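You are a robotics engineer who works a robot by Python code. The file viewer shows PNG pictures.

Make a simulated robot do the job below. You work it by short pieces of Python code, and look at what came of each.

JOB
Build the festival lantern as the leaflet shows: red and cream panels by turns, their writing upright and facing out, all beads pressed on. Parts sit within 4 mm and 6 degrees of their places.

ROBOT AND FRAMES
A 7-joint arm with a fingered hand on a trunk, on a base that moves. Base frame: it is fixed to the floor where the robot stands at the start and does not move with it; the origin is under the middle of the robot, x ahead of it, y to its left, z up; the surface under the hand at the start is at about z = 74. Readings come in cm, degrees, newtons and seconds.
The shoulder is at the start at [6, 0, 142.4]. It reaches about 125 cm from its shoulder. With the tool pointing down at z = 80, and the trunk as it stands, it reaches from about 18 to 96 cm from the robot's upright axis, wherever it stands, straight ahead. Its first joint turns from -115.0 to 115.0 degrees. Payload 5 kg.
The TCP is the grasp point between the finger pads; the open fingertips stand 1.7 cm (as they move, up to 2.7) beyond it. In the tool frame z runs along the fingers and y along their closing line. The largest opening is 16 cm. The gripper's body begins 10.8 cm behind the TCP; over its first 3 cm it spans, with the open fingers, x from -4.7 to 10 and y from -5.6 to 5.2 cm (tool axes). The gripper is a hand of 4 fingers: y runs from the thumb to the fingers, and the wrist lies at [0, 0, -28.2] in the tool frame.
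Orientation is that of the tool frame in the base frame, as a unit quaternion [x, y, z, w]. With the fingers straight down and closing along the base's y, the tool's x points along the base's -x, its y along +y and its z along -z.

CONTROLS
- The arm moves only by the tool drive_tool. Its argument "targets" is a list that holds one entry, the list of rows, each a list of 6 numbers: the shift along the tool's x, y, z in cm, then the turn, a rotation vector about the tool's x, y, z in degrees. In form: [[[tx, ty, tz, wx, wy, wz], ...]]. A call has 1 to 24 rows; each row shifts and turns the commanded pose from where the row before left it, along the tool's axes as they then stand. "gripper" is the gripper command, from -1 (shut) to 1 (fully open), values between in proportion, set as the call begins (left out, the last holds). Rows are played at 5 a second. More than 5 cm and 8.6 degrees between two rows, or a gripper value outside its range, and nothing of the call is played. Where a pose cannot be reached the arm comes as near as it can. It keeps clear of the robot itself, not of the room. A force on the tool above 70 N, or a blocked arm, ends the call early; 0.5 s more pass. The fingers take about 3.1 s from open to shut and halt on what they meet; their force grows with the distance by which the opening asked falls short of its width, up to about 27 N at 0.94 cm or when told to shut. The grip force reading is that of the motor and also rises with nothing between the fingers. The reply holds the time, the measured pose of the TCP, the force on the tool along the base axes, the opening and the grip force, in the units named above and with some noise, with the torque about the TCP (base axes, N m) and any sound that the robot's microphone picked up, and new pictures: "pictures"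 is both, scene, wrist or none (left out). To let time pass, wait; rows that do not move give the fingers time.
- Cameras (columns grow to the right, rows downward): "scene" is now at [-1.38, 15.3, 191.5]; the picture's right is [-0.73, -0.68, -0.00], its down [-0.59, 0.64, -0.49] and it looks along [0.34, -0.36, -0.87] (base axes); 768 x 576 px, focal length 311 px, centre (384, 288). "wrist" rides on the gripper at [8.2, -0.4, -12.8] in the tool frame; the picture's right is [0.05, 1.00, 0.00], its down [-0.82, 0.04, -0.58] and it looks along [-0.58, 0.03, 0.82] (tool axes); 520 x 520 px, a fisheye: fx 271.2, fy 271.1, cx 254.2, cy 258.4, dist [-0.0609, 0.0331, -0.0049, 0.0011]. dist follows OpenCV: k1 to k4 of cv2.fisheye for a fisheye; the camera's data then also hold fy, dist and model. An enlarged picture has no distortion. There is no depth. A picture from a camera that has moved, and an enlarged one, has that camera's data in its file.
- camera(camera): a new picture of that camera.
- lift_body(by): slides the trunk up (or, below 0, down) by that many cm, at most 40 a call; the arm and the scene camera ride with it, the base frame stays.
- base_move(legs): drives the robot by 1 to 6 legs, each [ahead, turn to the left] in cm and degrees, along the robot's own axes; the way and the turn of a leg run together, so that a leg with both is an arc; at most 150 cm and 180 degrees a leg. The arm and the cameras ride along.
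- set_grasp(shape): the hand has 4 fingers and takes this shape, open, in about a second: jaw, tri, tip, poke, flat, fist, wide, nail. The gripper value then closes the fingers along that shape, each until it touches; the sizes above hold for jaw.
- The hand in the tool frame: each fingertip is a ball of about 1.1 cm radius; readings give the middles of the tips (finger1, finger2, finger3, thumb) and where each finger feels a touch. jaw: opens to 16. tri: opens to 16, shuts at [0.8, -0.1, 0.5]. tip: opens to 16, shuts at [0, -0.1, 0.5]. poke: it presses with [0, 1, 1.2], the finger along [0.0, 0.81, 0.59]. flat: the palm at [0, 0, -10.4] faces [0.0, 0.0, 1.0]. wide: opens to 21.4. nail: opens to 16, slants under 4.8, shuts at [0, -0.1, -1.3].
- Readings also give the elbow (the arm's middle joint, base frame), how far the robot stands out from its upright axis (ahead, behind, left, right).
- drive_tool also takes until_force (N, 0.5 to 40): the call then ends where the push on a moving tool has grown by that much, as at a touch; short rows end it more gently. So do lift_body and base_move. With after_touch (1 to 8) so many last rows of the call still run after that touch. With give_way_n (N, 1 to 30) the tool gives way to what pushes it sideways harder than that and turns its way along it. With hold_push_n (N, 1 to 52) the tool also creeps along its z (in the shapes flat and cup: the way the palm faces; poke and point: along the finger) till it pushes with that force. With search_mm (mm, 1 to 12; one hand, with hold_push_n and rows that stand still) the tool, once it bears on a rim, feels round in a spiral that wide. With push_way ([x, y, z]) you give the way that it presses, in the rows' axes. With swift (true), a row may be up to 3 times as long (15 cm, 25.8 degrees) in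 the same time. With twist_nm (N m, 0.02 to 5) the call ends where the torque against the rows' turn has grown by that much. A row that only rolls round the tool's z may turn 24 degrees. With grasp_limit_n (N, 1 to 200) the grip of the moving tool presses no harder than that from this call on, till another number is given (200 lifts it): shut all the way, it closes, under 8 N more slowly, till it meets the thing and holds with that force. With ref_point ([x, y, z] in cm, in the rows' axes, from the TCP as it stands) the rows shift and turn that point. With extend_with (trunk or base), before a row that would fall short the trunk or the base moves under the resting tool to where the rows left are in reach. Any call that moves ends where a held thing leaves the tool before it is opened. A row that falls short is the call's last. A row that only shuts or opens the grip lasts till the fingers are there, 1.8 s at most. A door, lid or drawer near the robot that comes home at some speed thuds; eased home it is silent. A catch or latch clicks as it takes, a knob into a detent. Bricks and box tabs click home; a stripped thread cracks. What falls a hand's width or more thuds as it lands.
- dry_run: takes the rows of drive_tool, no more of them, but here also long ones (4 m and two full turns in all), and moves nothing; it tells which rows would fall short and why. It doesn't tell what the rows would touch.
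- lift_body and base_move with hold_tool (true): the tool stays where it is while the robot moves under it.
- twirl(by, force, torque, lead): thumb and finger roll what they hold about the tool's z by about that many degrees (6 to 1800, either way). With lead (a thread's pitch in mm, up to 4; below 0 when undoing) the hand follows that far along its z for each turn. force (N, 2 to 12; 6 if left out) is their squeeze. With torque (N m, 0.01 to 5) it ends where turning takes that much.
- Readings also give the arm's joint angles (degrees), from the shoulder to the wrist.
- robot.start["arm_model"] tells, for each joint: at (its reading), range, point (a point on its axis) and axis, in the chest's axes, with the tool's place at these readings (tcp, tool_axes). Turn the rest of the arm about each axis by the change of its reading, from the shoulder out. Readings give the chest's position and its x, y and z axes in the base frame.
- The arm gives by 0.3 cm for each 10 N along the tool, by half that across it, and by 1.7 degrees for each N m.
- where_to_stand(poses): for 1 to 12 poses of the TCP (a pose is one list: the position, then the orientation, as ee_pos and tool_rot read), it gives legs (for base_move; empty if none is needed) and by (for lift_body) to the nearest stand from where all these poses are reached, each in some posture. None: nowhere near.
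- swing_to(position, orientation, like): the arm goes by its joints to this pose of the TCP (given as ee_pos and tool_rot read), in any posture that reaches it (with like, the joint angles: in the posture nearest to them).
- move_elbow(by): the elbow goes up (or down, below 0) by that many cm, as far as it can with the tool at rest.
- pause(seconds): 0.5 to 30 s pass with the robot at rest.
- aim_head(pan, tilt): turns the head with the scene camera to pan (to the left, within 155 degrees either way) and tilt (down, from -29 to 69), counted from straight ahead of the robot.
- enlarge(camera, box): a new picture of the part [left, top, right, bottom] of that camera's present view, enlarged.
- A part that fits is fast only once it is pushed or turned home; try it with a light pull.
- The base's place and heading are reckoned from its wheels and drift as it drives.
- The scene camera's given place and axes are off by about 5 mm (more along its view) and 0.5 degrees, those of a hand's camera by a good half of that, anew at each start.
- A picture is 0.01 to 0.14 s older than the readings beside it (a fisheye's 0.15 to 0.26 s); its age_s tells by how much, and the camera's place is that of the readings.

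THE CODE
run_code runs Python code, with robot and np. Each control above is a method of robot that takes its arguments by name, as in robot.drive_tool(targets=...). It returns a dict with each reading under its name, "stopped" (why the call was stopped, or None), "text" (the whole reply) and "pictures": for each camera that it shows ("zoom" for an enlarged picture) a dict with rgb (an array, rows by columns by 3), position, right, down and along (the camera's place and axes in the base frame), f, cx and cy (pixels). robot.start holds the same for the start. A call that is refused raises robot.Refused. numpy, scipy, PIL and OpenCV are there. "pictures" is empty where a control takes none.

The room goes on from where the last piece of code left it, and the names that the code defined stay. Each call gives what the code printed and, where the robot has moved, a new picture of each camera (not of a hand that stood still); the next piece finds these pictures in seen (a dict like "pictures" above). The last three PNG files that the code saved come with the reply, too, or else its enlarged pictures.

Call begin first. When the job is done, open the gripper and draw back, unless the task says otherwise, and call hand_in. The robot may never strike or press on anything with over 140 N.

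Request:
begin()

```text
The code runs in /workdir/runs/start0.
t: 0.0
ee_pos: [24.47, -52.14, 104.77]
tool_rot: [0.0, 1.0, 0.0, 0.0]
wrist_force: [-1.0, -0.3, -0.3]
wrist_torque: [-0.01, -0.03, -0.02]
finger_gap: 16.02
grip_force: 0.0
shape: jaw
fingertips: [[3.04, 9.0, 0.7], [0.03, 9.04, 0.66], [-3.03, 9.07, 0.66], [0.06, -9.19, 0.34]]
joint angles: [89.9, 46.3, 23.4, 119.3, -46.1, 23.5, -119.7]
elbow: [7.31, -38.67, 174.05]
trunk travel left (down, up): [-77.9, 21.1]
robot x, y, heading: [0.27, -0.16, -0.0]
stands out: [31.3, 31.0, 35.0, 62.9]
chest position: [0.0, -0.22, 142.42]
chest axes: [[1.0, 0.0, 0.0], [0.0, 1.0, 0.0002], [0.0, -0.0002, 1.0]]
head pan, tilt: [-47.2, 60.5]
at 0 s; pictures: scene, wrist
```

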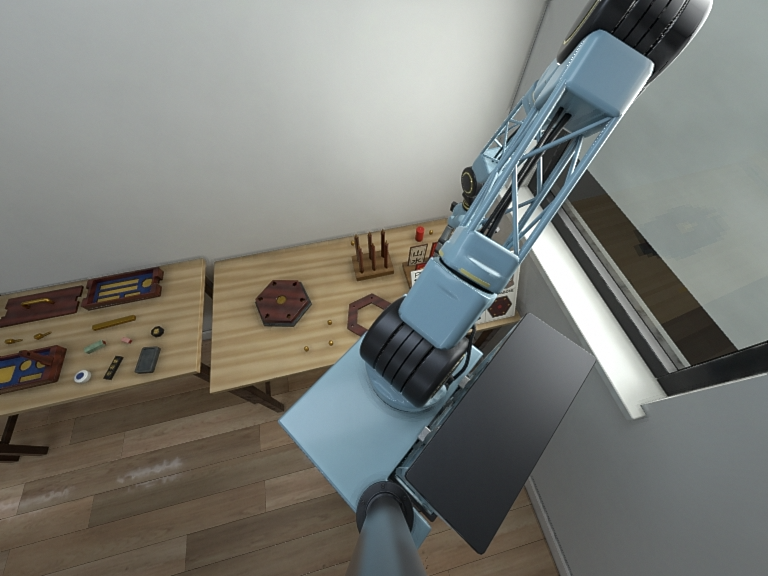

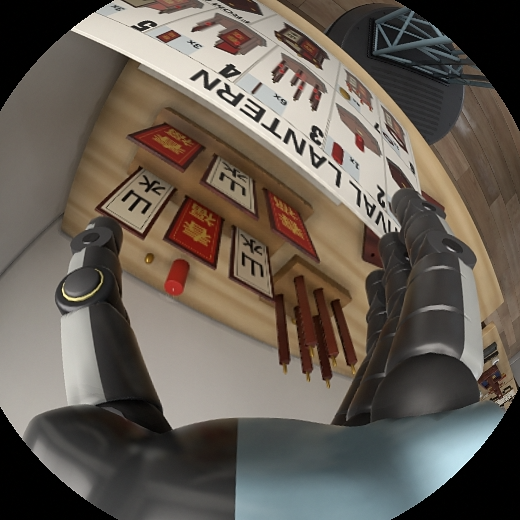

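```python
print(robot.start.keys())
print(robot.start['arm_model'])
for k,v in robot.start['pictures'].items():
    print(k,{a:(b if a!='rgb' else b.shape) for a,b in v.items()})
r=robot.enlarge(camera='scene',box=[230,200,530,400])
r=robot.enlarge(camera='wrist',box=[60,0,440,240])
r=robot.enlarge(camera='wrist',box=[80,100,380,400])
```

```text
dict_keys(['stopped', 'text', 't', 'ee_pos', 'tool_rot', 'wrist_force', 'wrist_torque', 'finger_gap', 'grip_force', 'shape', 'fingertips', 'joint angles', 'elbow', 'trunk travel left (down, up)', 'robot x, y, heading', 'stands out', 'chest position', 'chest axes', 'head pan, tilt', 'pictures', 'arm_model'])
{'at': [89.93, 46.33, 23.4, 119.32, -46.08, 23.53, -119.71], 'range': [[-112.0, 112.0], [-18.0, 155.0], [-147.0, 147.0], [2.0, 147.0], [-164.0, 164.0], [-115.0, 115.0], [-172.0, 172.0]], 'point': [[6.0, 0.03, -9.99], [6.0, 0.03, 0.01], [6.01, -10.8, 10.35], [7.76, -38.81, 31.62], [13.72, -45.8, 19.29], [24.58, -52.0, -9.44], [24.57, -52.0, -16.44]], 'axis': [[0.0, -0.0002, -1.0], [1.0, 0.0012, 0.0], [0.0009, -0.7232, 0.6906], [0.9174, 0.2754, 0.2873], [0.3466, -0.198, -0.9169], [0.4955, 0.8686, -0.0003], [-0.0003, -0.0002, -1.0]], 'slides': [False, False, False, False, False, False, False], 'tcp': [24.57, -52.01, -37.61], 'tool_axes': [[-1.0, -0.0002, 0.0003], [-0.0002, 1.0, -0.0002], [-0.0003, -0.0002, -1.0]]}
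scene {'position': array([ -1.38,  15.3 , 191.5 ]), 'right': array([-7.337e-01, -6.795e-01, -1.000e-04]), 'down': array([-0.5912,  0.6384, -0.4928]), 'along': array([ 0.335 , -0.3615, -0.8701]), 'f': 311.4, 'cx': 384.0, 'cy': 288.0, 'age_s': 0.072, 'rgb': (576, 768, 3)}
wrist {'position': array([ 16.47, -52.44, 117.55]), 'right': array([-5.130e-02,  9.987e-01, -1.000e-04]), 'down': array([0.8157, 0.0419, 0.5769]), 'along': array([ 0.5762,  0.0294, -0.8168]), 'f': 271.2, 'cx': 254.2, 'cy': 258.4, 'fy': 271.1, 'dist': array([-0.0609,  0.0331, -0.0049,  0.0011]), 'model': 'fisheye', 'age_s': 0.225, 'rgb': (520, 520, 3)}
at 0 s; pictures: 002_zoom.png, 003_zoom.png, 004_zoom.png
```

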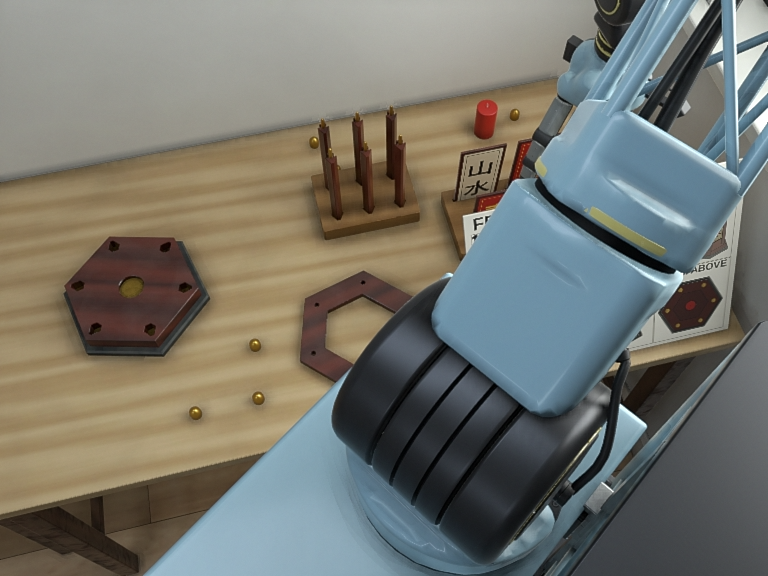

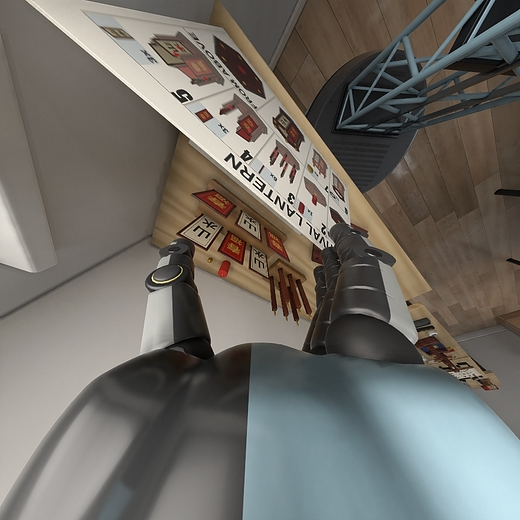

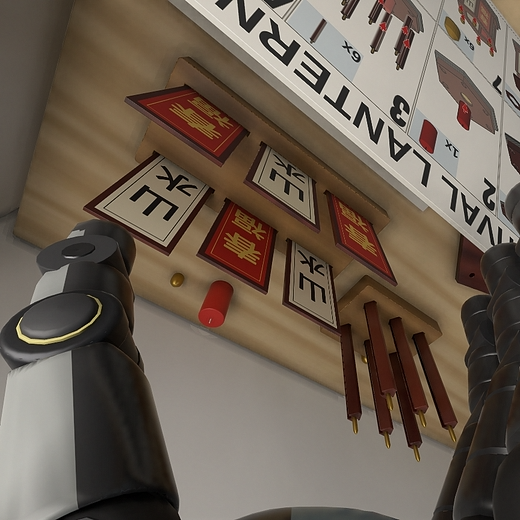

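```python
import numpy as np, cv2, time
from scipy.spatial.transform import Rotation as Rot
from PIL import Image, ImageDraw
np.set_printoptions(precision=2,suppress=True,linewidth=160)
S={'r':robot.start}
def upd(r):
    if 'ee_pos' in r: S['r']=r
    return r
def pos(): return np.array(S['r']['ee_pos'],float)
def rot(): return Rot.from_quat(S['r']['tool_rot']).as_matrix()
def brief(r=None):
    r=r or S['r']
    print('t',r['t'],'pos',r['ee_pos'],'rot',r['tool_rot'],'F',r['wrist_force'],'T',r['wrist_torque'],'gap',r['finger_gap'],'gf',r['grip_force'],'stop',r['stopped'])
def ray(cam,u,v):
    if cam.get('model')=='fisheye':
        K=np.array([[cam['f'],0,cam['cx']],[0,cam['fy'],cam['cy']],[0,0,1.]])
        x=(u-cam['cx'])/cam['f']; y=(v-cam['cy'])/cam['fy']
        td=np.hypot(x,y); k=cam['dist']; th=td
        for _ in range(20):
            th=td/(1+k[0]*th**2+k[1]*th**4+k[2]*th**6+k[3]*th**8)
        s=np.sin(th)/max(td,1e-9)
        d=np.array([x*s,y*s,np.cos(th)])
    else:
        d=np.array([(u-cam['cx'])/cam['f'],(v-cam['cy'])/cam.get('fy',cam['f']),1.])
    w=d[0]*np.array(cam['right'])+d[1]*np.array(cam['down'])+d[2]*np.array(cam['along'])
    return w/np.linalg.norm(w)
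def hit(cam,u,v,z):
    d=ray(cam,u,v); p=np.array(cam['position']); return p+d*(z-p[2])/d[2]
def proj(cam,P):
    P=np.atleast_2d(np.array(P,float))-np.array(cam['position'])
    x=P@np.array(cam['right']); y=P@np.array(cam['down']); z=P@np.array(cam['along'])
    if cam.get('model')=='fisheye':
        r=np.hypot(x,y); th=np.arctan2(r,z); k=cam['dist']
        td=th*(1+k[0]*th**2+k[1]*th**4+k[2]*th**6+k[3]*th**8)
        return np.stack([cam['cx']+cam['f']*td*x/np.maximum(r,1e-9),cam['cy']+cam['fy']*td*y/np.maximum(r,1e-9)],1)
    return np.stack([cam['cx']+cam['f']*x/z,cam['cy']+cam.get('fy',cam['f'])*y/z],1)
def tri(obs):
    A=np.zeros((3,3));b=np.zeros(3)
    for cam,u,v in obs:
        d=ray(cam,u,v);M=np.eye(3)-np.outer(d,d);A+=M;b+=M@np.array(cam['position'])
    P=np.linalg.solve(A,b)
    res=[np.linalg.norm(np.cross(P-np.array(c['position']),ray(c,u,v))) for c,u,v in obs]
    return P,np.array(res)
def rows_to(p0,R0,p1,R1,step=4.0,astep=7.0,nmin=1):
    p0=np.array(p0,float);p1=np.array(p1,float)
    rv=Rot.from_matrix(R0.T@R1).as_rotvec()
    n=int(max(nmin,np.ceil(np.linalg.norm(p1-p0)/step),np.ceil(np.degrees(np.linalg.norm(rv))/astep)))
    rows=[];R=R0.copy()
    for i in range(n):
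        rows.append(list(R.T@((p1-p0)/n))+list(np.degrees(rv/n)))
        R=R@Rot.from_rotvec(rv/n).as_matrix()
    return [[float(x) for x in r] for r in rows]
def Rdown(yaw):
    # yaw 0: tool y along +y, x along -x
    return Rot.from_euler('z',yaw,degrees=True).as_matrix()@np.diag([-1.,1,-1])
sc=robot.start['pictures']['scene']
for n,(u,v) in dict(base=(283,302),tl=(214,264),fl=(211,392),fr=(520,327),ring=(371,315),posts=(373,270),candle=(419,238),wall=(447,217)).items():
    print(n,hit(sc,u,v,74))
rows=rows_to(pos(),rot(),[45,10,120],Rdown(40))
print(len(rows))
print(robot.dry_run(targets=[rows])['text'])
```

```text
base [70.58  0.5  74.  ]
tl [108.92   9.69  74.  ]
fl [60.53 41.33 74.  ]
fr [ -8.88 -57.62  74.  ]
ring [ 39.09 -20.46  74.  ]
posts [ 53.78 -36.97  74.  ]
candle [ 50.24 -64.97  74.  ]
wall [ 48.45 -84.64  74.  ]
17
would fall short: row 9, 10, 11 (row 9: joint 4 at its end (1 is at the shoulder); short by 2.0 cm and 1.0 degrees; another posture of the arm reaches the last pose; with extend_with the robot looks for a place from which the rows are in reach)
fingertips at the last pose, as now bent (base frame): [[37.0, 15.1, 119.4], [39.3, 17.0, 119.4], [41.6, 18.9, 119.4], [51.0, 3.1, 119.7]]
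at 0 s; pictures: scene, wrist
```

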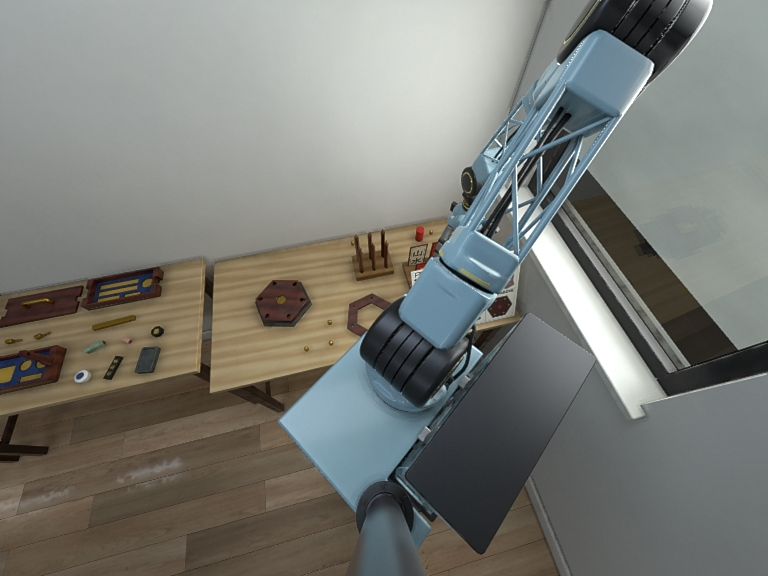

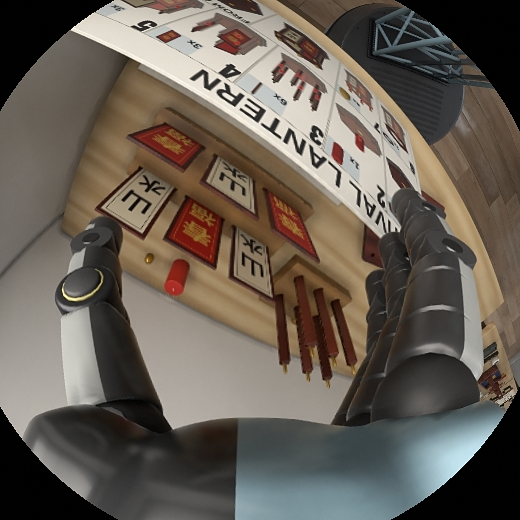

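```python
AM=robot.start['arm_model']
def fk(q,chest=None):
    chest=chest or S['r']
    T=np.eye(4); pts=[]
    for i in range(7):
        a=np.array(AM['axis'][i]);a/=np.linalg.norm(a);p=np.array(AM['point'][i])
        pts.append((T@np.r_[p,1])[:3])
        R=Rot.from_rotvec(a*np.radians(q[i]-AM['at'][i])).as_matrix()
        Ti=np.eye(4);Ti[:3,:3]=R;Ti[:3,3]=p-R@p
        T=T@Ti
    C=np.array(chest['chest axes']).T; c=np.array(chest['chest position'])
    P=C@(T@np.r_[AM['tcp'],1])[:3]+c
    R=C@T[:3,:3]@np.array(AM['tool_axes']).T
    return P,R,np.array([C@p+c for p in pts])
def path_rows(wps,step=4.0,astep=7.0,p0=None,R0=None):
    p=pos() if p0 is None else p0; R=rot() if R0 is None else R0; rows=[]
    for p1,R1 in wps:
        rows+=rows_to(p,R,p1,R1,step,astep); p=np.array(p1,float);R=R1
    return rows
wps=[]
for a in np.linspace(0,80,13)[1:]:
    ang=np.radians(-70.5+a)
    wps.append(([6+58*np.cos(ang),58*np.sin(ang),min(113,104.8+a*0.5)],Rdown(a)))
rows=path_rows(wps,step=4.5,astep=8)
print(len(rows)); d=robot.dry_run(targets=[rows]); print(d['text'])
if 'would fall short' not in d['text']:
    r=upd(robot.drive_tool(targets=[rows])); print(r['text'])
    r=robot.enlarge(camera='scene',box=[390,220,550,340])
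```

```text
24
every row is in reach
fingertips at the last pose, as now bent (base frame): [[53.9, 8.4, 112.3], [54.5, 11.3, 112.3], [55.0, 14.3, 112.3], [72.4, 8.1, 112.6]]
t: 5.4
ee_pos: [63.46, 9.97, 113.25]
tool_rot: [-0.642, 0.767, 0.0, -0.001]
wrist_force: [-0.6, -0.5, 0.0]
wrist_torque: [0.0, -0.01, 0.02]
finger_gap: 16.02
grip_force: 0.0
shape: jaw
fingertips: [[3.03, 9.0, 0.58], [0.0, 8.98, 0.64], [-2.93, 8.99, 0.57], [0.06, -9.19, 0.34]]
joint angles: [27.0, 47.4, 47.3, 116.0, -54.4, 41.8, -114.4]
elbow: [41.71, -14.75, 174.12]
joints allow a turn about the tool's z of: [360.0, -70.0]
trunk travel left (down, up): [-77.9, 21.1]
robot x, y, heading: [0.27, -0.16, -0.0]
stands out: [74.3, 31.0, 35.0, 35.0]
chest position: [-0.01, -0.23, 142.41]
chest axes: [[1.0, -0.0001, 0.0], [0.0001, 1.0, 0.0003], [0.0, -0.0003, 1.0]]
head pan, tilt: [-47.2, 60.5]
at 5 s; pictures: scene, wrist, 009_zoom.png
```

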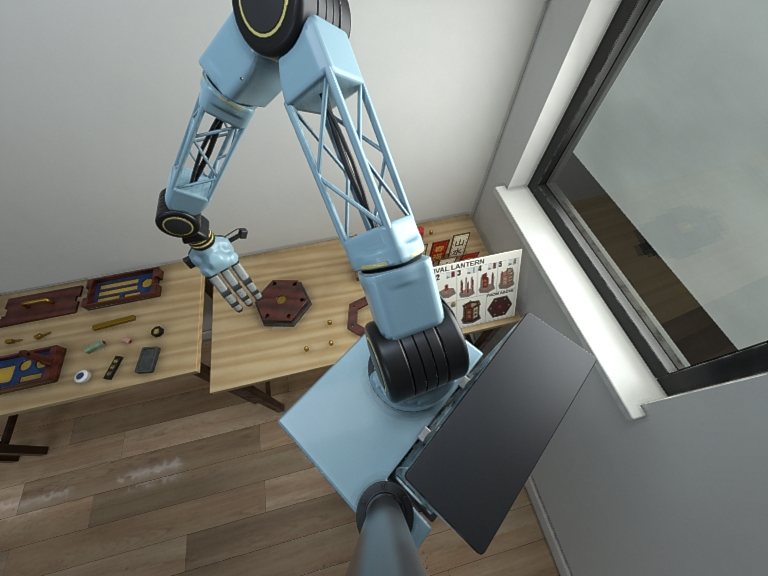

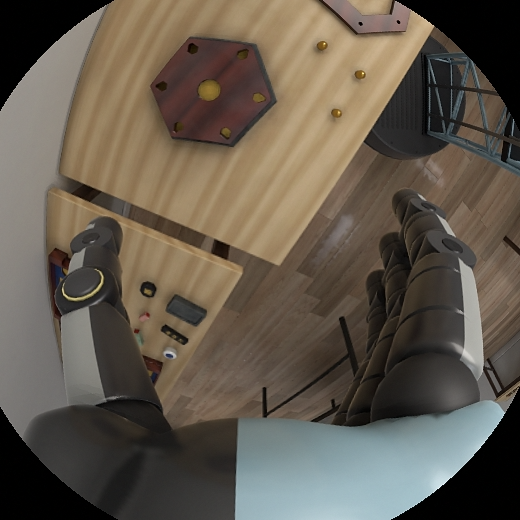

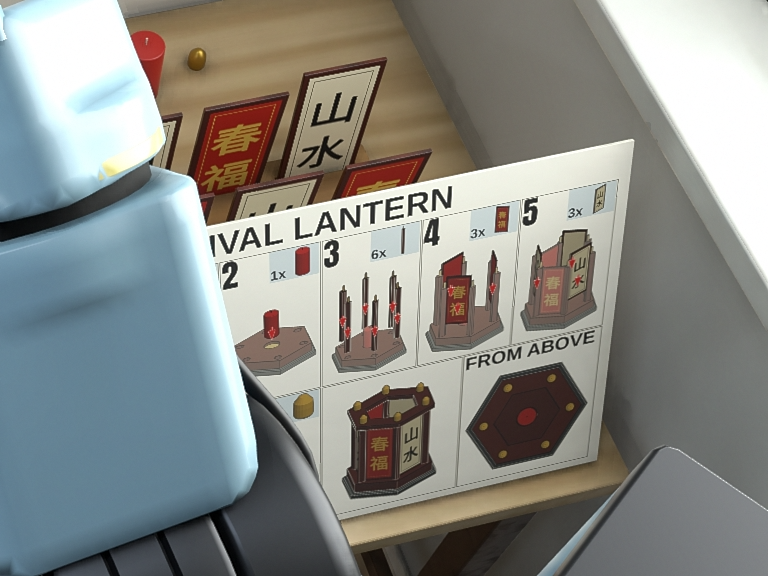

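```python
z=r['pictures']['zoom']; w0=robot.start['pictures']['wrist']
print(tri([(z,633,140),(w0,72,31)]))
print(hit(z,597,461,74),hit(z,345,518,74))
print('table corner',hit(z,627,476,74))
w1=seen['wrist']; s1=seen['scene']
print('table corner',tri([(w1,279,265),(s1,210,393)]))
print('base centre',tri([(w1,209,90),(s1,281,299.5)]))
print('bead',tri([(w1,337,113),(s1,306.5,349)]))
print('bead',tri([(w1,360,75),(s1,331,343)]))
print('bead',tri([(w1,322,45),(s1,329.5,322)]))
print('candle top',tri([(z,147,43),(w0,174,289)]))
r1=robot.enlarge(camera='wrist',box=[140,20,290,170])
r2=robot.enlarge(camera='scene',box=[245,270,325,335])
```

```text
(array([  8.53, -68.74,  97.97]), array([1.34, 1.34]))
[ -4.68 -60.3   74.  ] [  8.13 -41.3   74.  ]
table corner [ -7.3  -60.82  74.  ]
table corner (array([61.5 , 42.21, 72.2 ]), array([0.08, 0.08]))
base centre (array([70.41,  0.15, 76.61]), array([0.49, 0.49]))
bead (array([47.35,  6.79, 74.06]), array([0.32, 0.32]))
bead (array([42.09, -1.29, 74.35]), array([0.28, 0.28]))
bead (array([49.11, -7.05, 74.58]), array([0.45, 0.45]))
candle top (array([ 50.68, -65.89,  79.9 ]), array([0.34, 0.34]))
at 5 s; pictures: 011_zoom.png, 012_zoom.png
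```

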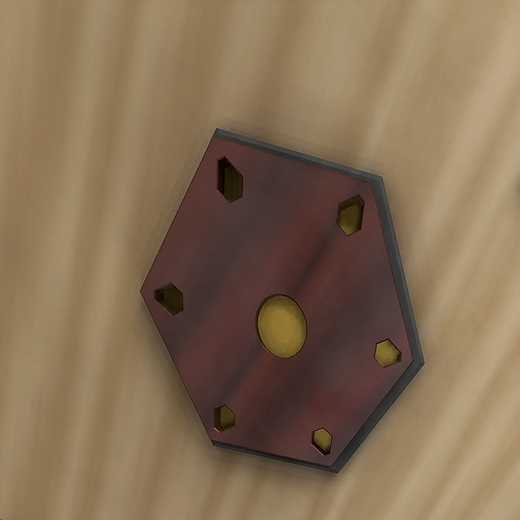

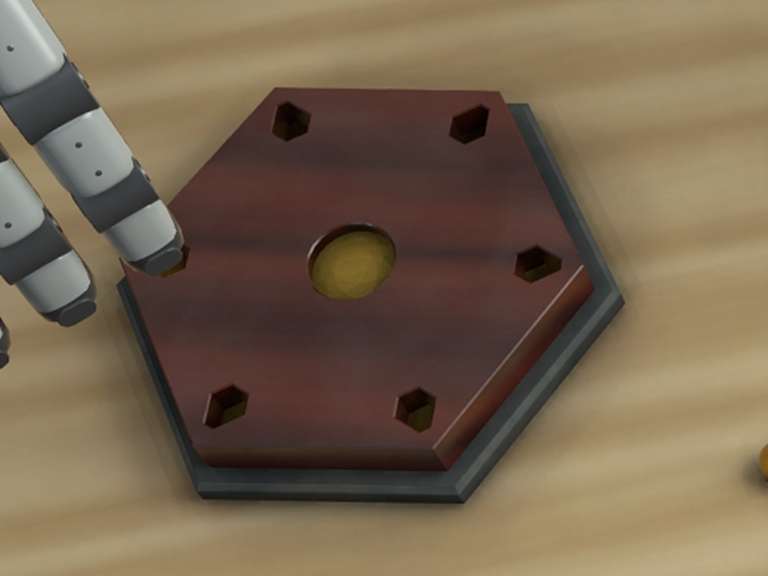

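```python
def play(rows,**kw):
    r=None
    for i in range(0,len(rows),24):
        r=upd(robot.drive_tool(targets=[rows[i:i+24]],**kw))
        if r['stopped']: print('STOPPED',r['stopped']); break
    return r
def check(rows):
    # merge for dry run if too many
    t=robot.dry_run(targets=[rows[:24]])['text']
    return ('would fall short' not in t),t
wps=[]
for a in np.linspace(0,1,5)[1:]:
    ang=np.radians(10-a*88); rad=58-8*a
    wps.append(([6+rad*np.cos(ang),rad*np.sin(ang),113],Rdown(80-a*113)))
long=path_rows(wps,step=100,astep=100)
ok,t=check(long);print(t)
if ok:
    r=play(path_rows(wps));print(r['text'])
    r=robot.enlarge(camera='wrist',box=[130,20,380,270])
```

```text
every row is in reach
fingertips at the last pose, as now bent (base frame): [[18.7, -40.0, 112.0], [21.2, -41.6, 112.0], [23.7, -43.3, 112.0], [11.3, -56.9, 112.2]]
t: 10.5
ee_pos: [16.32, -49.42, 112.52]
tool_rot: [0.283, 0.959, 0.0, 0.001]
wrist_force: [0.3, 0.2, -0.9]
wrist_torque: [0.01, 0.02, 0.01]
finger_gap: 16.02
grip_force: 0.0
shape: jaw
fingertips: [[3.03, 9.0, 0.58], [0.0, 8.98, 0.64], [-2.93, 8.99, 0.57], [0.06, -9.19, 0.34]]
joint angles: [97.7, 34.3, 22.6, 127.4, -32.2, 23.6, -105.9]
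elbow: [3.72, -31.58, 181.14]
joints allow a turn about the tool's z of: [360.0, -80.0]
trunk travel left (down, up): [-77.9, 21.1]
robot x, y, heading: [0.27, -0.16, -0.0]
stands out: [31.0, 31.0, 35.0, 59.1]
chest position: [-0.03, -0.04, 142.5]
chest axes: [[1.0, 0.0002, -0.0004], [-0.0002, 1.0, 0.0], [0.0004, 0.0, 1.0]]
head pan, tilt: [-47.2, 60.5]
at 10 s; pictures: scene, wrist, 015_zoom.png
```

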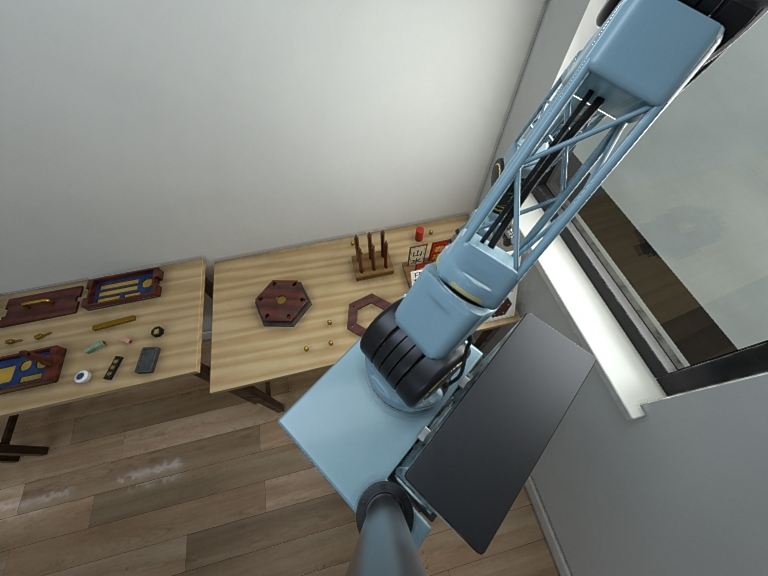

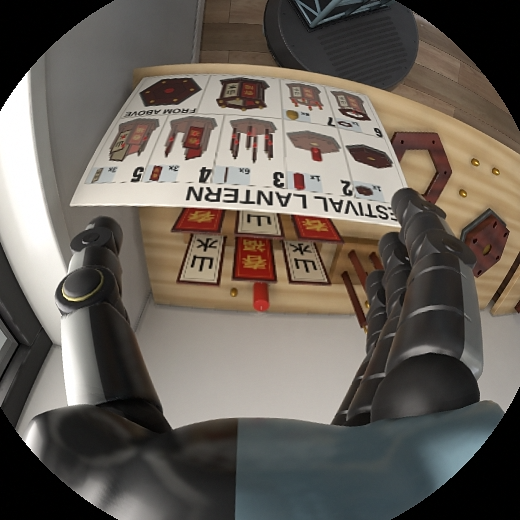

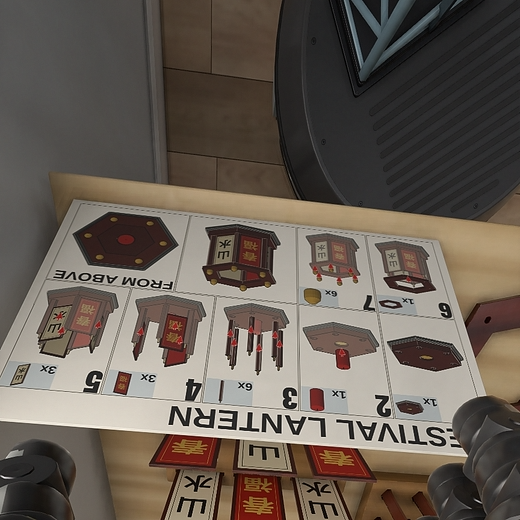

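```python
def zoom(cam,u,v,h):
    if cam=='scene': box=[u-h*4/3,v-h,u+h*4/3,v+h]
    else: box=[u-h,v-h,u+h,v+h]
    return robot.enlarge(camera=cam,box=[float(b) for b in box])['pictures']['zoom']
def save(name,ims,cols=2,scale=1):
    ims=[np.asarray(i) for i in ims]
    h=max(i.shape[0] for i in ims);w=max(i.shape[1] for i in ims)
    cols=min(cols,len(ims));rws=-(-len(ims)//cols)
    o=np.zeros((h*rws,w*cols,3),np.uint8)
    for k,i in enumerate(ims): o[(k//cols)*h:(k//cols)*h+i.shape[0],(k%cols)*w:(k%cols)*w+i.shape[1]]=i
    im=Image.fromarray(o)
    if scale!=1: im=im.resize((int(im.width*scale),int(im.height*scale)),Image.LANCZOS)
    im.save(name)
W2=seen['wrist']
zs=[zoom('wrist',u,v,h) for u,v,h in [(345,165,50),(255,160,48),(185,155,48),(125,155,48),(325,103,48),(240,97,40),(170,97,44)]]
save('leaf1.png',[z['rgb'][::-1,::-1] for z in zs[:4]])
save('leaf2.png',[z['rgb'][::-1,::-1] for z in zs[4:]])
```

```text
at 10 s; pictures: leaf1.png, leaf2.png
```

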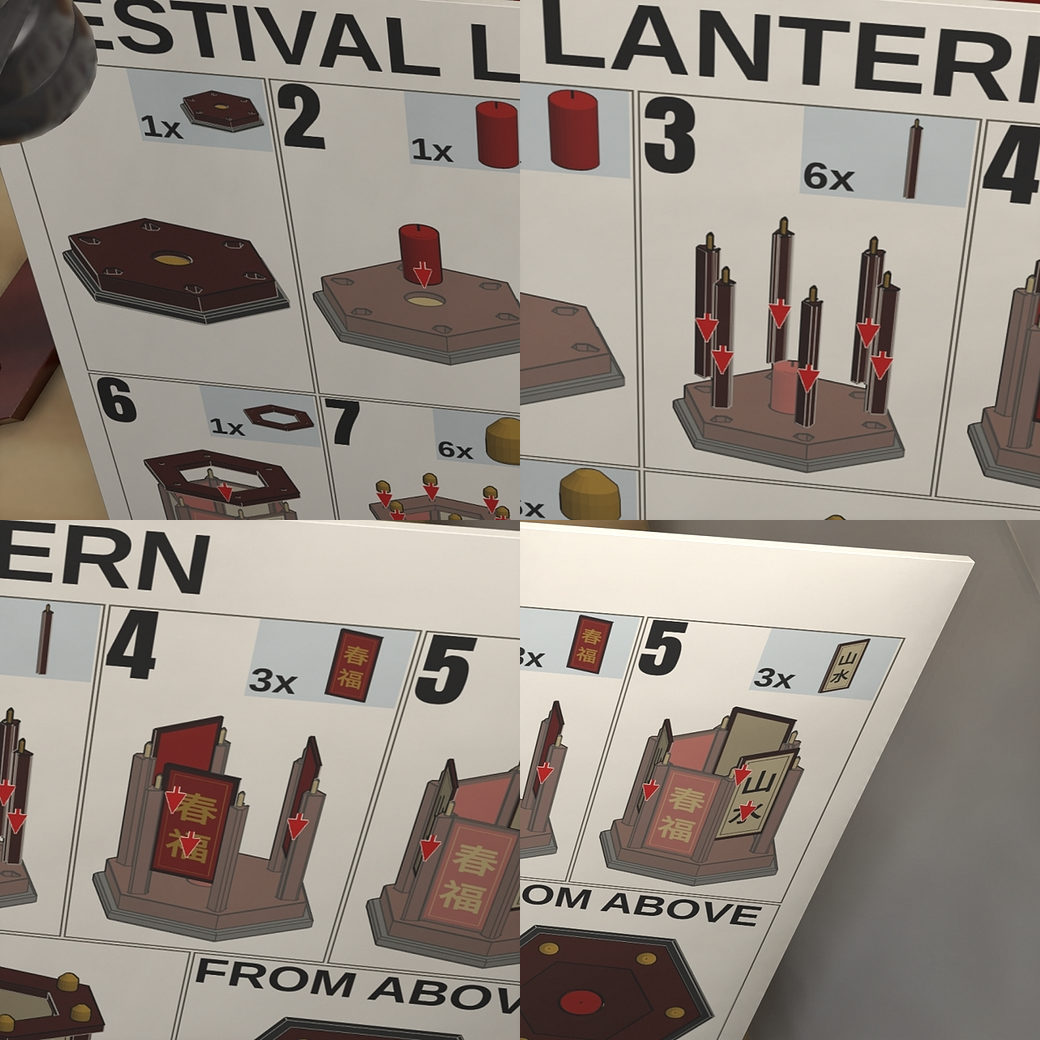

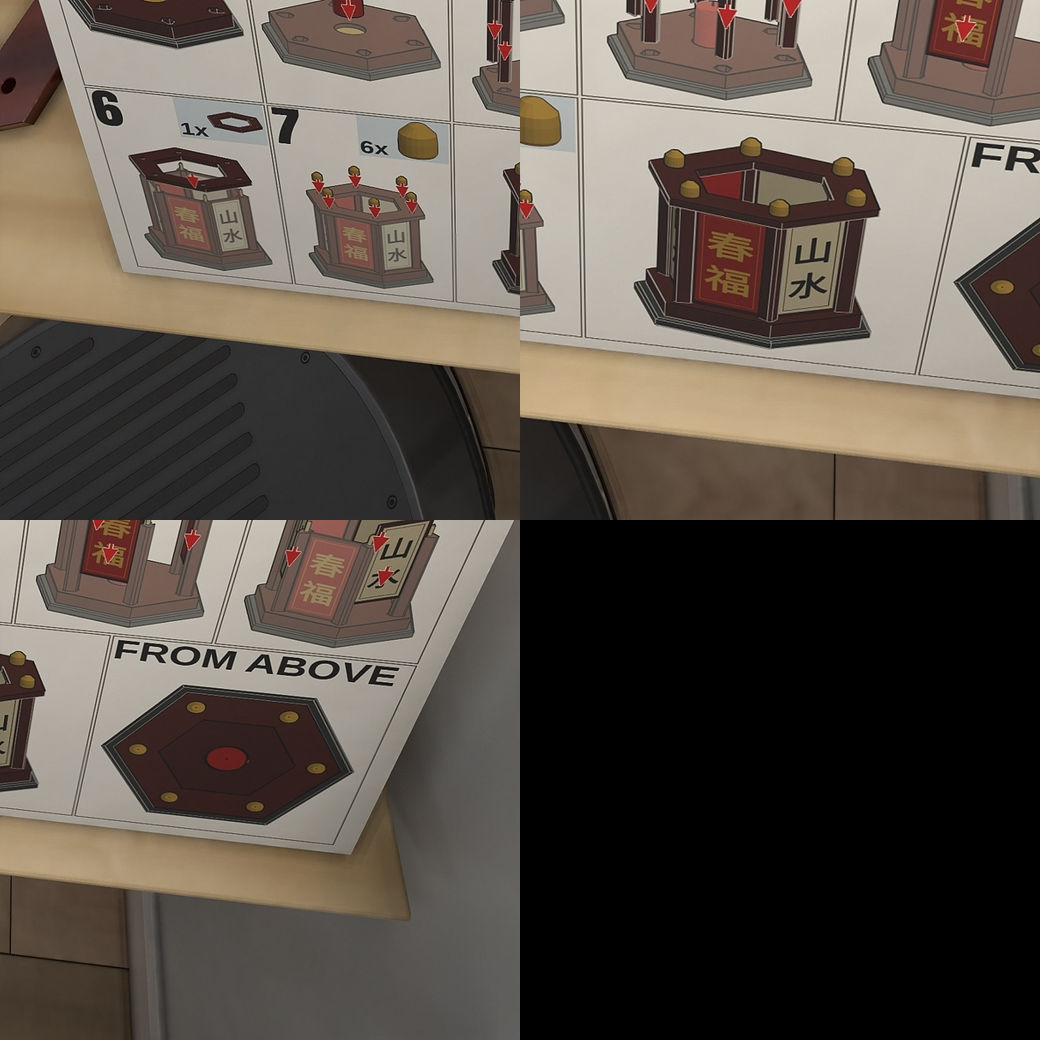

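```python
def go(p,R=None,step=4.0,astep=7.0,via=(),**kw):
    R=rot() if R is None else R
    wps=list(via)+[(p,R)]
    long=path_rows(wps,step=100,astep=100)
    ok,t=check(long)
    if not ok: raise Exception(t)
    return play(path_rows(wps,step,astep),**kw)
V={}
def shot(name):
    time.sleep(0.3)
    r=robot.camera(camera='wrist'); V[name]=r['pictures']['wrist']; return V[name]
V['w0']=w0;V['w1']=w1;V['w2']=W2
go([42,-58,108],Rdown(-33)); brief(); shot('a')
go([58,-42,108],Rdown(-33)); brief(); shot('b')
go([44,-24,108],Rdown(-20)); brief(); shot('c')
save('s.png',[V[k]['rgb'] for k in 'abc'])
```

```text
t 12.4 pos [42.0, -57.66, 107.92] rot [0.284, 0.959, 0.003, -0.002] F [-0.2, -0.3, -0.3] T [0.0, -0.01, -0.01] gap 16.02 gf 0.1 stop None
t 14.8 pos [58.13, -42.03, 107.89] rot [0.285, 0.959, -0.001, 0.0] F [-0.6, 0.0, 0.3] T [-0.01, -0.05, 0.01] gap 16.02 gf 0.0 stop None
t 17.0 pos [43.75, -24.1, 108.21] rot [0.173, 0.985, -0.001, 0.004] F [0.3, 0.0, -0.5] T [0.0, 0.01, 0.02] gap 16.02 gf 0.1 stop None
at 17 s; pictures: scene, wrist, s.png
```

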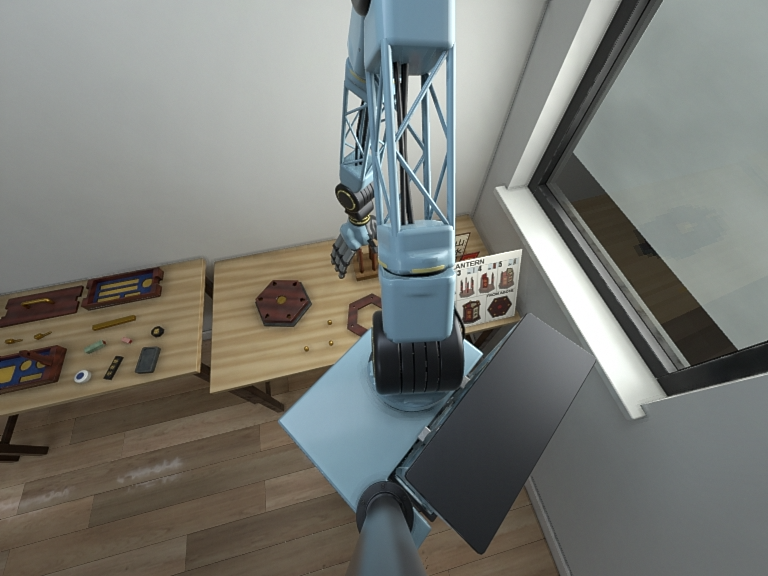

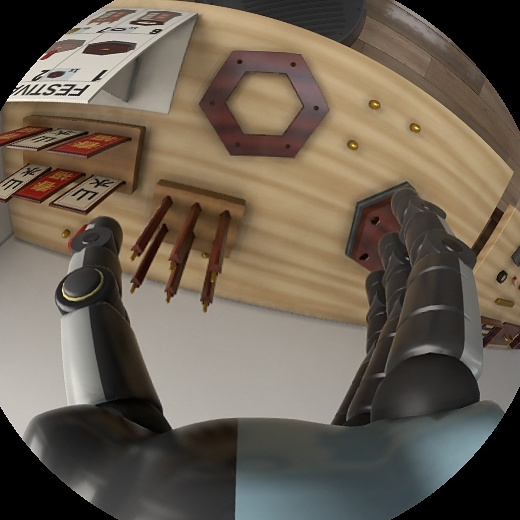

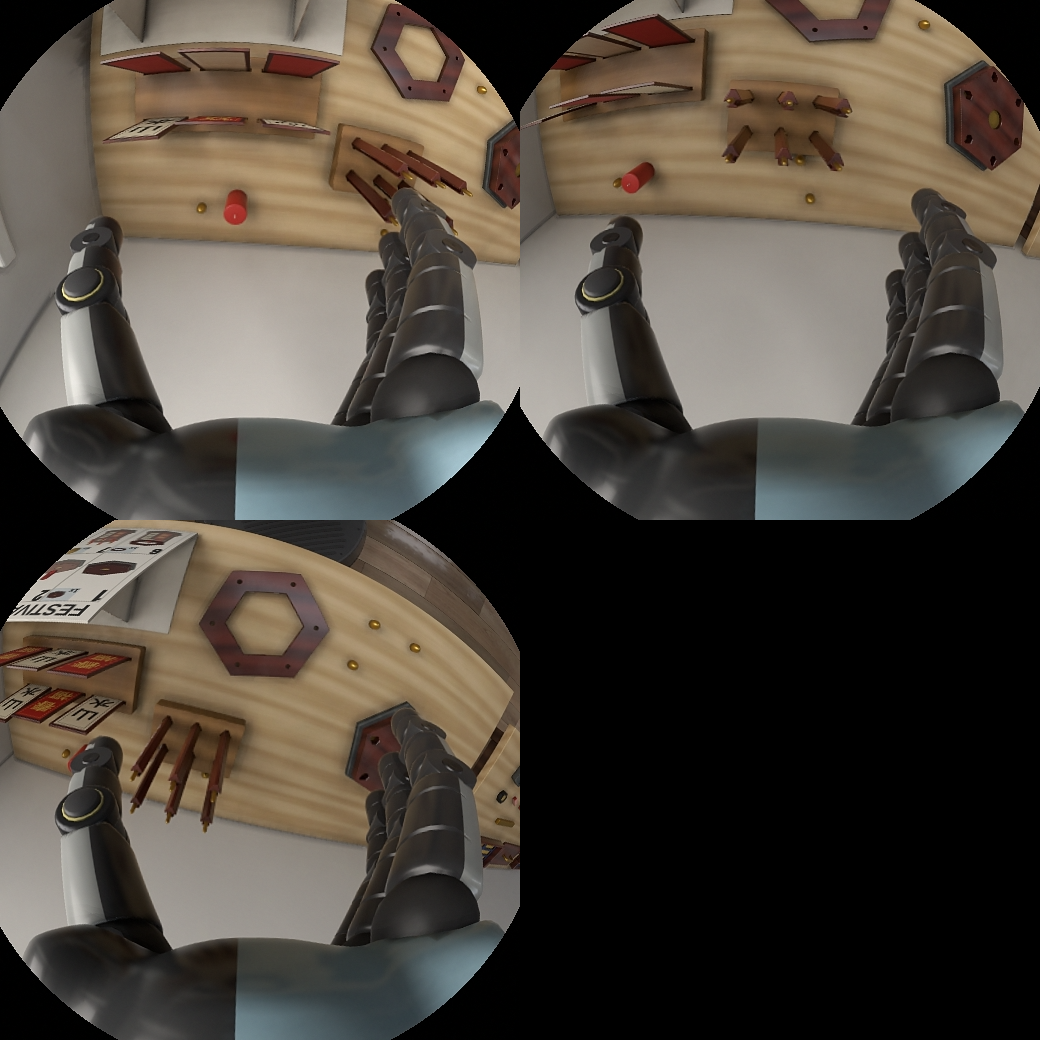

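```python
for i in range(4):
    r=upd(robot.pause(seconds=0.5)); brief()
go([60,-41.5,99],Rdown(-33)); brief()
for i in range(3):
    r=upd(robot.pause(seconds=0.5)); brief()
c=shot('d')
Z={}
Z['p']=zoom('wrist',265,130,110)
```

```text
t 17.5 pos [43.75, -24.08, 108.22] rot [0.173, 0.985, -0.001, 0.004] F [0.5, 0.2, -0.8] T [-0.03, 0.01, 0.0] gap 16.02 gf 0.0 stop None
t 18.0 pos [43.76, -24.08, 108.22] rot [0.173, 0.985, -0.001, 0.004] F [-0.3, -0.1, 0.5] T [0.0, -0.03, 0.02] gap 16.02 gf 0.0 stop None
t 18.5 pos [43.76, -24.08, 108.22] rot [0.173, 0.985, -0.001, 0.004] F [0.5, -0.2, -0.2] T [0.01, -0.01, 0.02] gap 16.02 gf 0.0 stop None
t 19.1 pos [43.76, -24.08, 108.22] rot [0.173, 0.985, -0.001, 0.004] F [0.1, -0.3, -1.0] T [0.06, -0.02, 0.0] gap 16.02 gf 0.0 stop None
t 20.9 pos [60.16, -41.71, 98.87] rot [0.285, 0.959, 0.004, -0.005] F [0.0, 0.9, 0.6] T [0.04, -0.04, -0.01] gap 16.02 gf 0.1 stop None
t 21.4 pos [60.19, -41.7, 98.88] rot [0.286, 0.958, 0.001, -0.003] F [-0.2, 0.8, -0.6] T [-0.03, 0.05, 0.01] gap 16.02 gf 0.1 stop None
t 21.9 pos [60.2, -41.72, 98.85] rot [0.286, 0.958, 0.001, -0.003] F [0.2, -0.7, 0.8] T [0.0, -0.02, 0.04] gap 16.02 gf 0.0 stop None
t 22.4 pos [60.2, -41.72, 98.86] rot [0.286, 0.958, 0.001, -0.003] F [-0.4, -0.3, -0.1] T [0.0, 0.0, 0.01] gap 16.02 gf 0.1 stop None
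at 22 s; pictures: scene, wrist, 044_zoom.png
```

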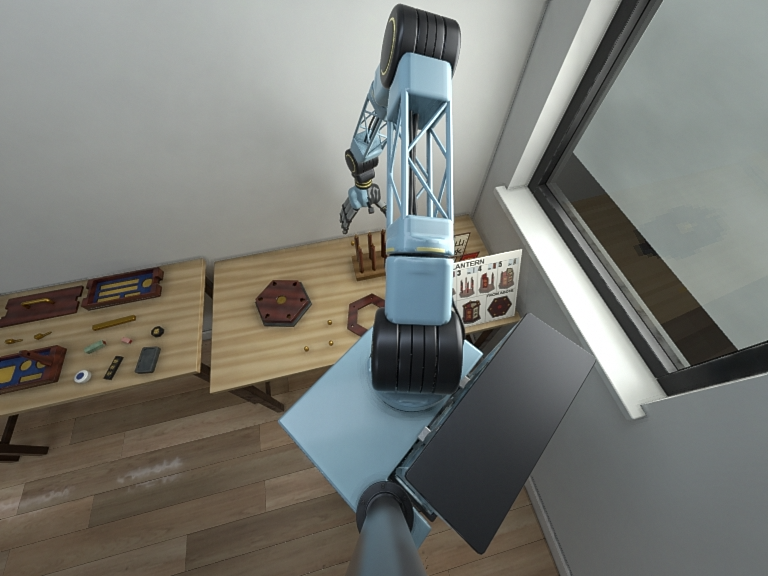

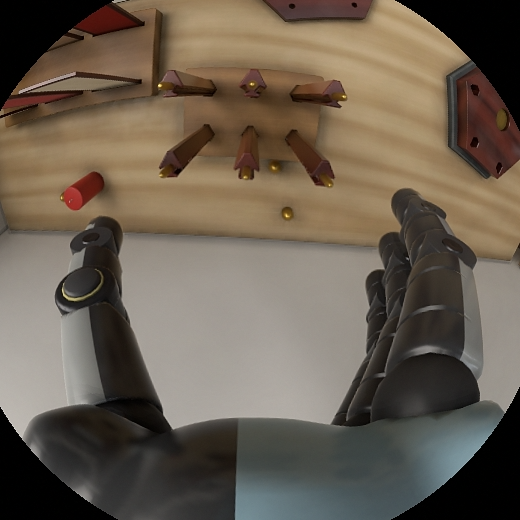

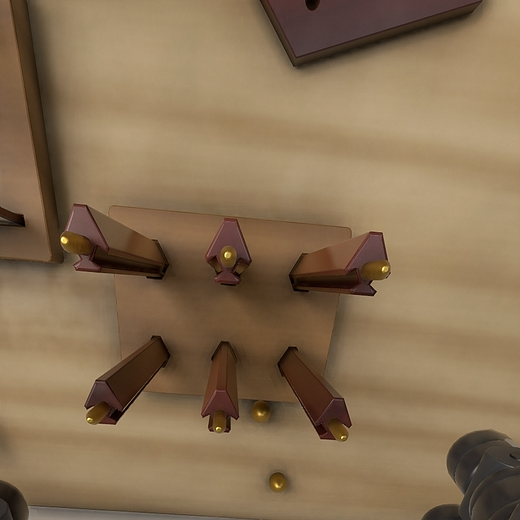

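```python
zs=[zoom('wrist',u,v,h) for u,v,h in [(253,85,24),(185,85,35),(320,93,35),(248,155,35)]]
Z['post_top']=zs[0]
save('s.png',[z['rgb'] for z in zs])
for z in zs: print(z['f'],z['cx'],z['cy'],z['along'],z['position'])
```

```text
1722.9 269.6 1600.0 [ 0.5  -0.29 -0.82] [ 53.19 -37.5  111.65]
999.6 603.6 1092.9 [ 0.5  -0.29 -0.82] [ 53.19 -37.5  111.65]
1067.8 -81.0 1088.6 [ 0.5  -0.29 -0.82] [ 53.19 -37.5  111.65]
1641.9 302.6 944.5 [ 0.5  -0.29 -0.82] [ 53.19 -37.5  111.65]
at 22 s; pictures: s.png
```

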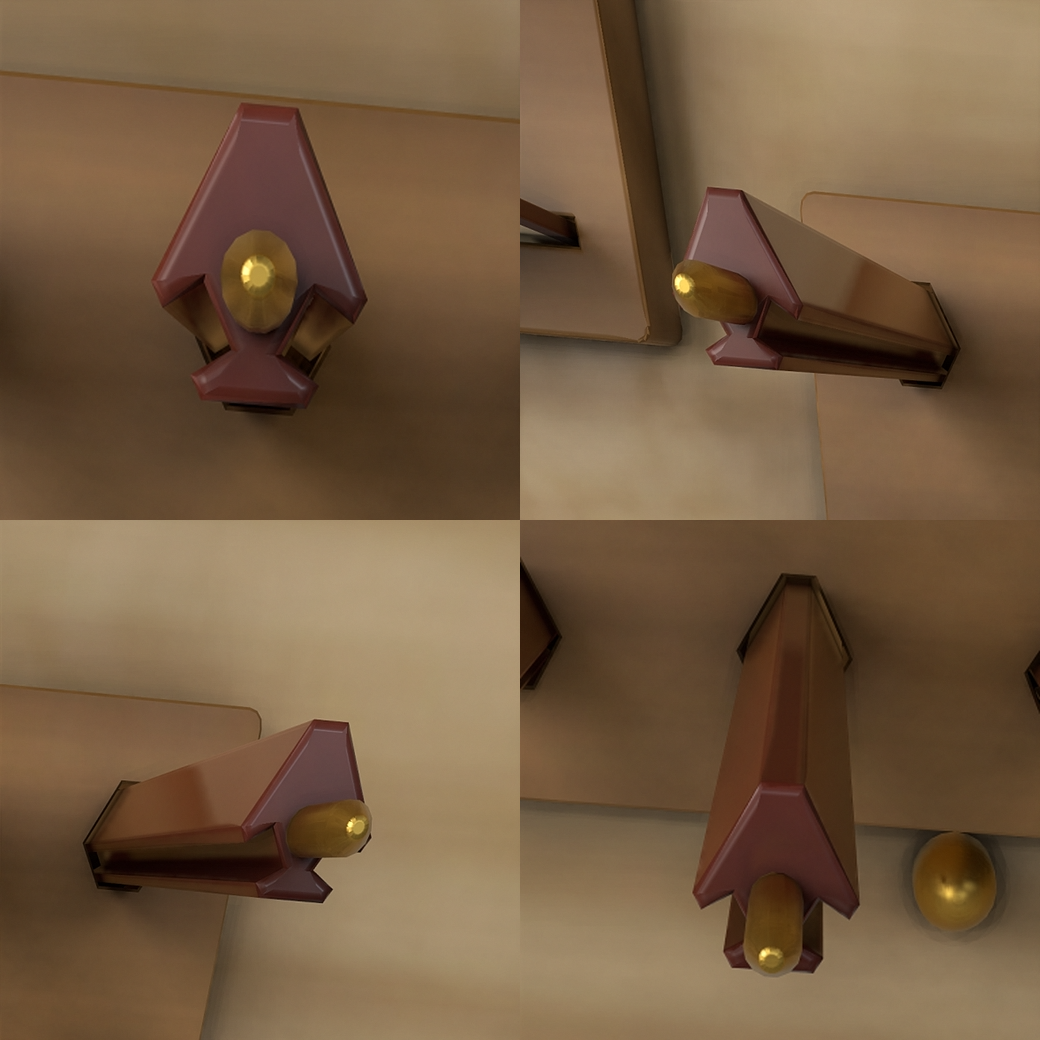

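```python
a,b,c,d=[V[k] for k in 'abcd']
pins={'F1':[(d,161.5,86),(b,207,100),(c,133,260)],'F2':[(d,253,86),(b,268,100.5),(c,174,272)],'F3':[(d,345,96),(b,329.5,112.5),(c,207,288)],
'B1':[(d,161,177),(b,205.5,162),(c,132,291.5)],'B2':[(d,246.5,178),(b,263,164),(c,168,302)],'B3':[(d,331,185),(b,320.5,168),(c,205.5,312)]}
for k,o in pins.items(): print(k,*tri(o))
print('bead4',*tri([(d,274.5,166.5),(b,280,159.5),(c,205.5,255)]))
print('bead5',*tri([(d,287.5,213.5),(b,290.5,198.5)]))
print('bead6',*tri([(a,201.5,208),(b,97,183),(c,66,233.5),(V['w2'],234,292)]))
print('candle top',*tri([(a,235,214),(b,111,183),(d,72,199),(V['w2'],261,304)]))
for u,v in [(240,61),(293,63),(316,108),(287,148),(239,145),(212,103)]: print('ring hole',hit(c,u,v,74.7))
for u,v in [(374.5,104),(415,127.5),(353,145)]: print('bead',hit(c,u,v,74.5))
print(robot.start['pictures']['wrist']['position'])
```

```text
F1 [ 49.34 -41.83  95.09] [0.13 0.07 0.06]
F2 [ 52.46 -37.18  95.34] [0.16 0.21 0.06]
F3 [ 55.27 -33.13  96.93] [0.1  0.3  0.39]
B1 [ 54.45 -45.56  94.66] [0.05 0.09 0.13]
B2 [ 57.52 -40.73  94.98] [0.16 0.06 0.19]
B3 [ 60.38 -36.    95.46] [0.1  0.11 0.2 ]
bead4 [ 62.87 -40.    76.37] [0.09 0.1  0.19]
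bead5 [ 70.73 -41.82  75.13] [0.03 0.03]
bead6 [ 47.39 -72.77  74.33] [0.61 0.19 0.13 0.37]
candle top [ 49.55 -66.17  80.14] [0.62 0.23 0.31 0.45]
ring hole [ 29.63 -22.07  74.7 ]
ring hole [ 32.27 -13.94  74.7 ]
ring hole [ 40.97 -12.33  74.7 ]
ring hole [ 46.87 -19.05  74.7 ]
ring hole [ 44.03 -26.79  74.7 ]
ring hole [ 35.31 -28.71  74.7 ]
bead [41.94 -1.34 74.5 ]
bead [47.39  6.78 74.5 ]
bead [48.97 -7.1  74.5 ]
[ 16.47 -52.44 117.55]
at 22 s; pictures: none, as the robot has not moved
```

```python
go([60,-41.5,108],Rdown(-33))
go([48,-10,104],Rdown(-33),via=[([50,-20,108],Rdown(-33))]); upd(robot.pause(seconds=1)); brief()
c=shot('e')
feat={'b1':[41.94,-1.34,74.5],'b2':[47.39,6.78,74.5],'b3':[48.97,-7.1,74.5],'h1':[29.63,-22.07,74.7],'h2':[32.27,-13.94,74.7],'h3':[40.97,-12.33,74.7],'h4':[46.87,-19.05,74.7],'h5':[44.03,-26.79,74.7],'h6':[35.31,-28.71,74.7]}
def zat(c,P,h=22,cam='wrist'):
    u,v=proj(c,P)[0]
    return zoom(cam,u,v,h)
zs=[zat(c,feat[k]) for k in ['b1','b3','h2','h3','h4','h5']]
save('s.png',[z['rgb'] for z in zs],cols=3)
```

```text
t 26.8 pos [47.53, -9.92, 104.06] rot [0.282, 0.959, 0.0, 0.002] F [0.1, -0.1, -0.1] T [0.02, 0.0, 0.0] gap 16.02 gf 0.0 stop None
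at 27 s; pictures: scene, wrist, s.png
```

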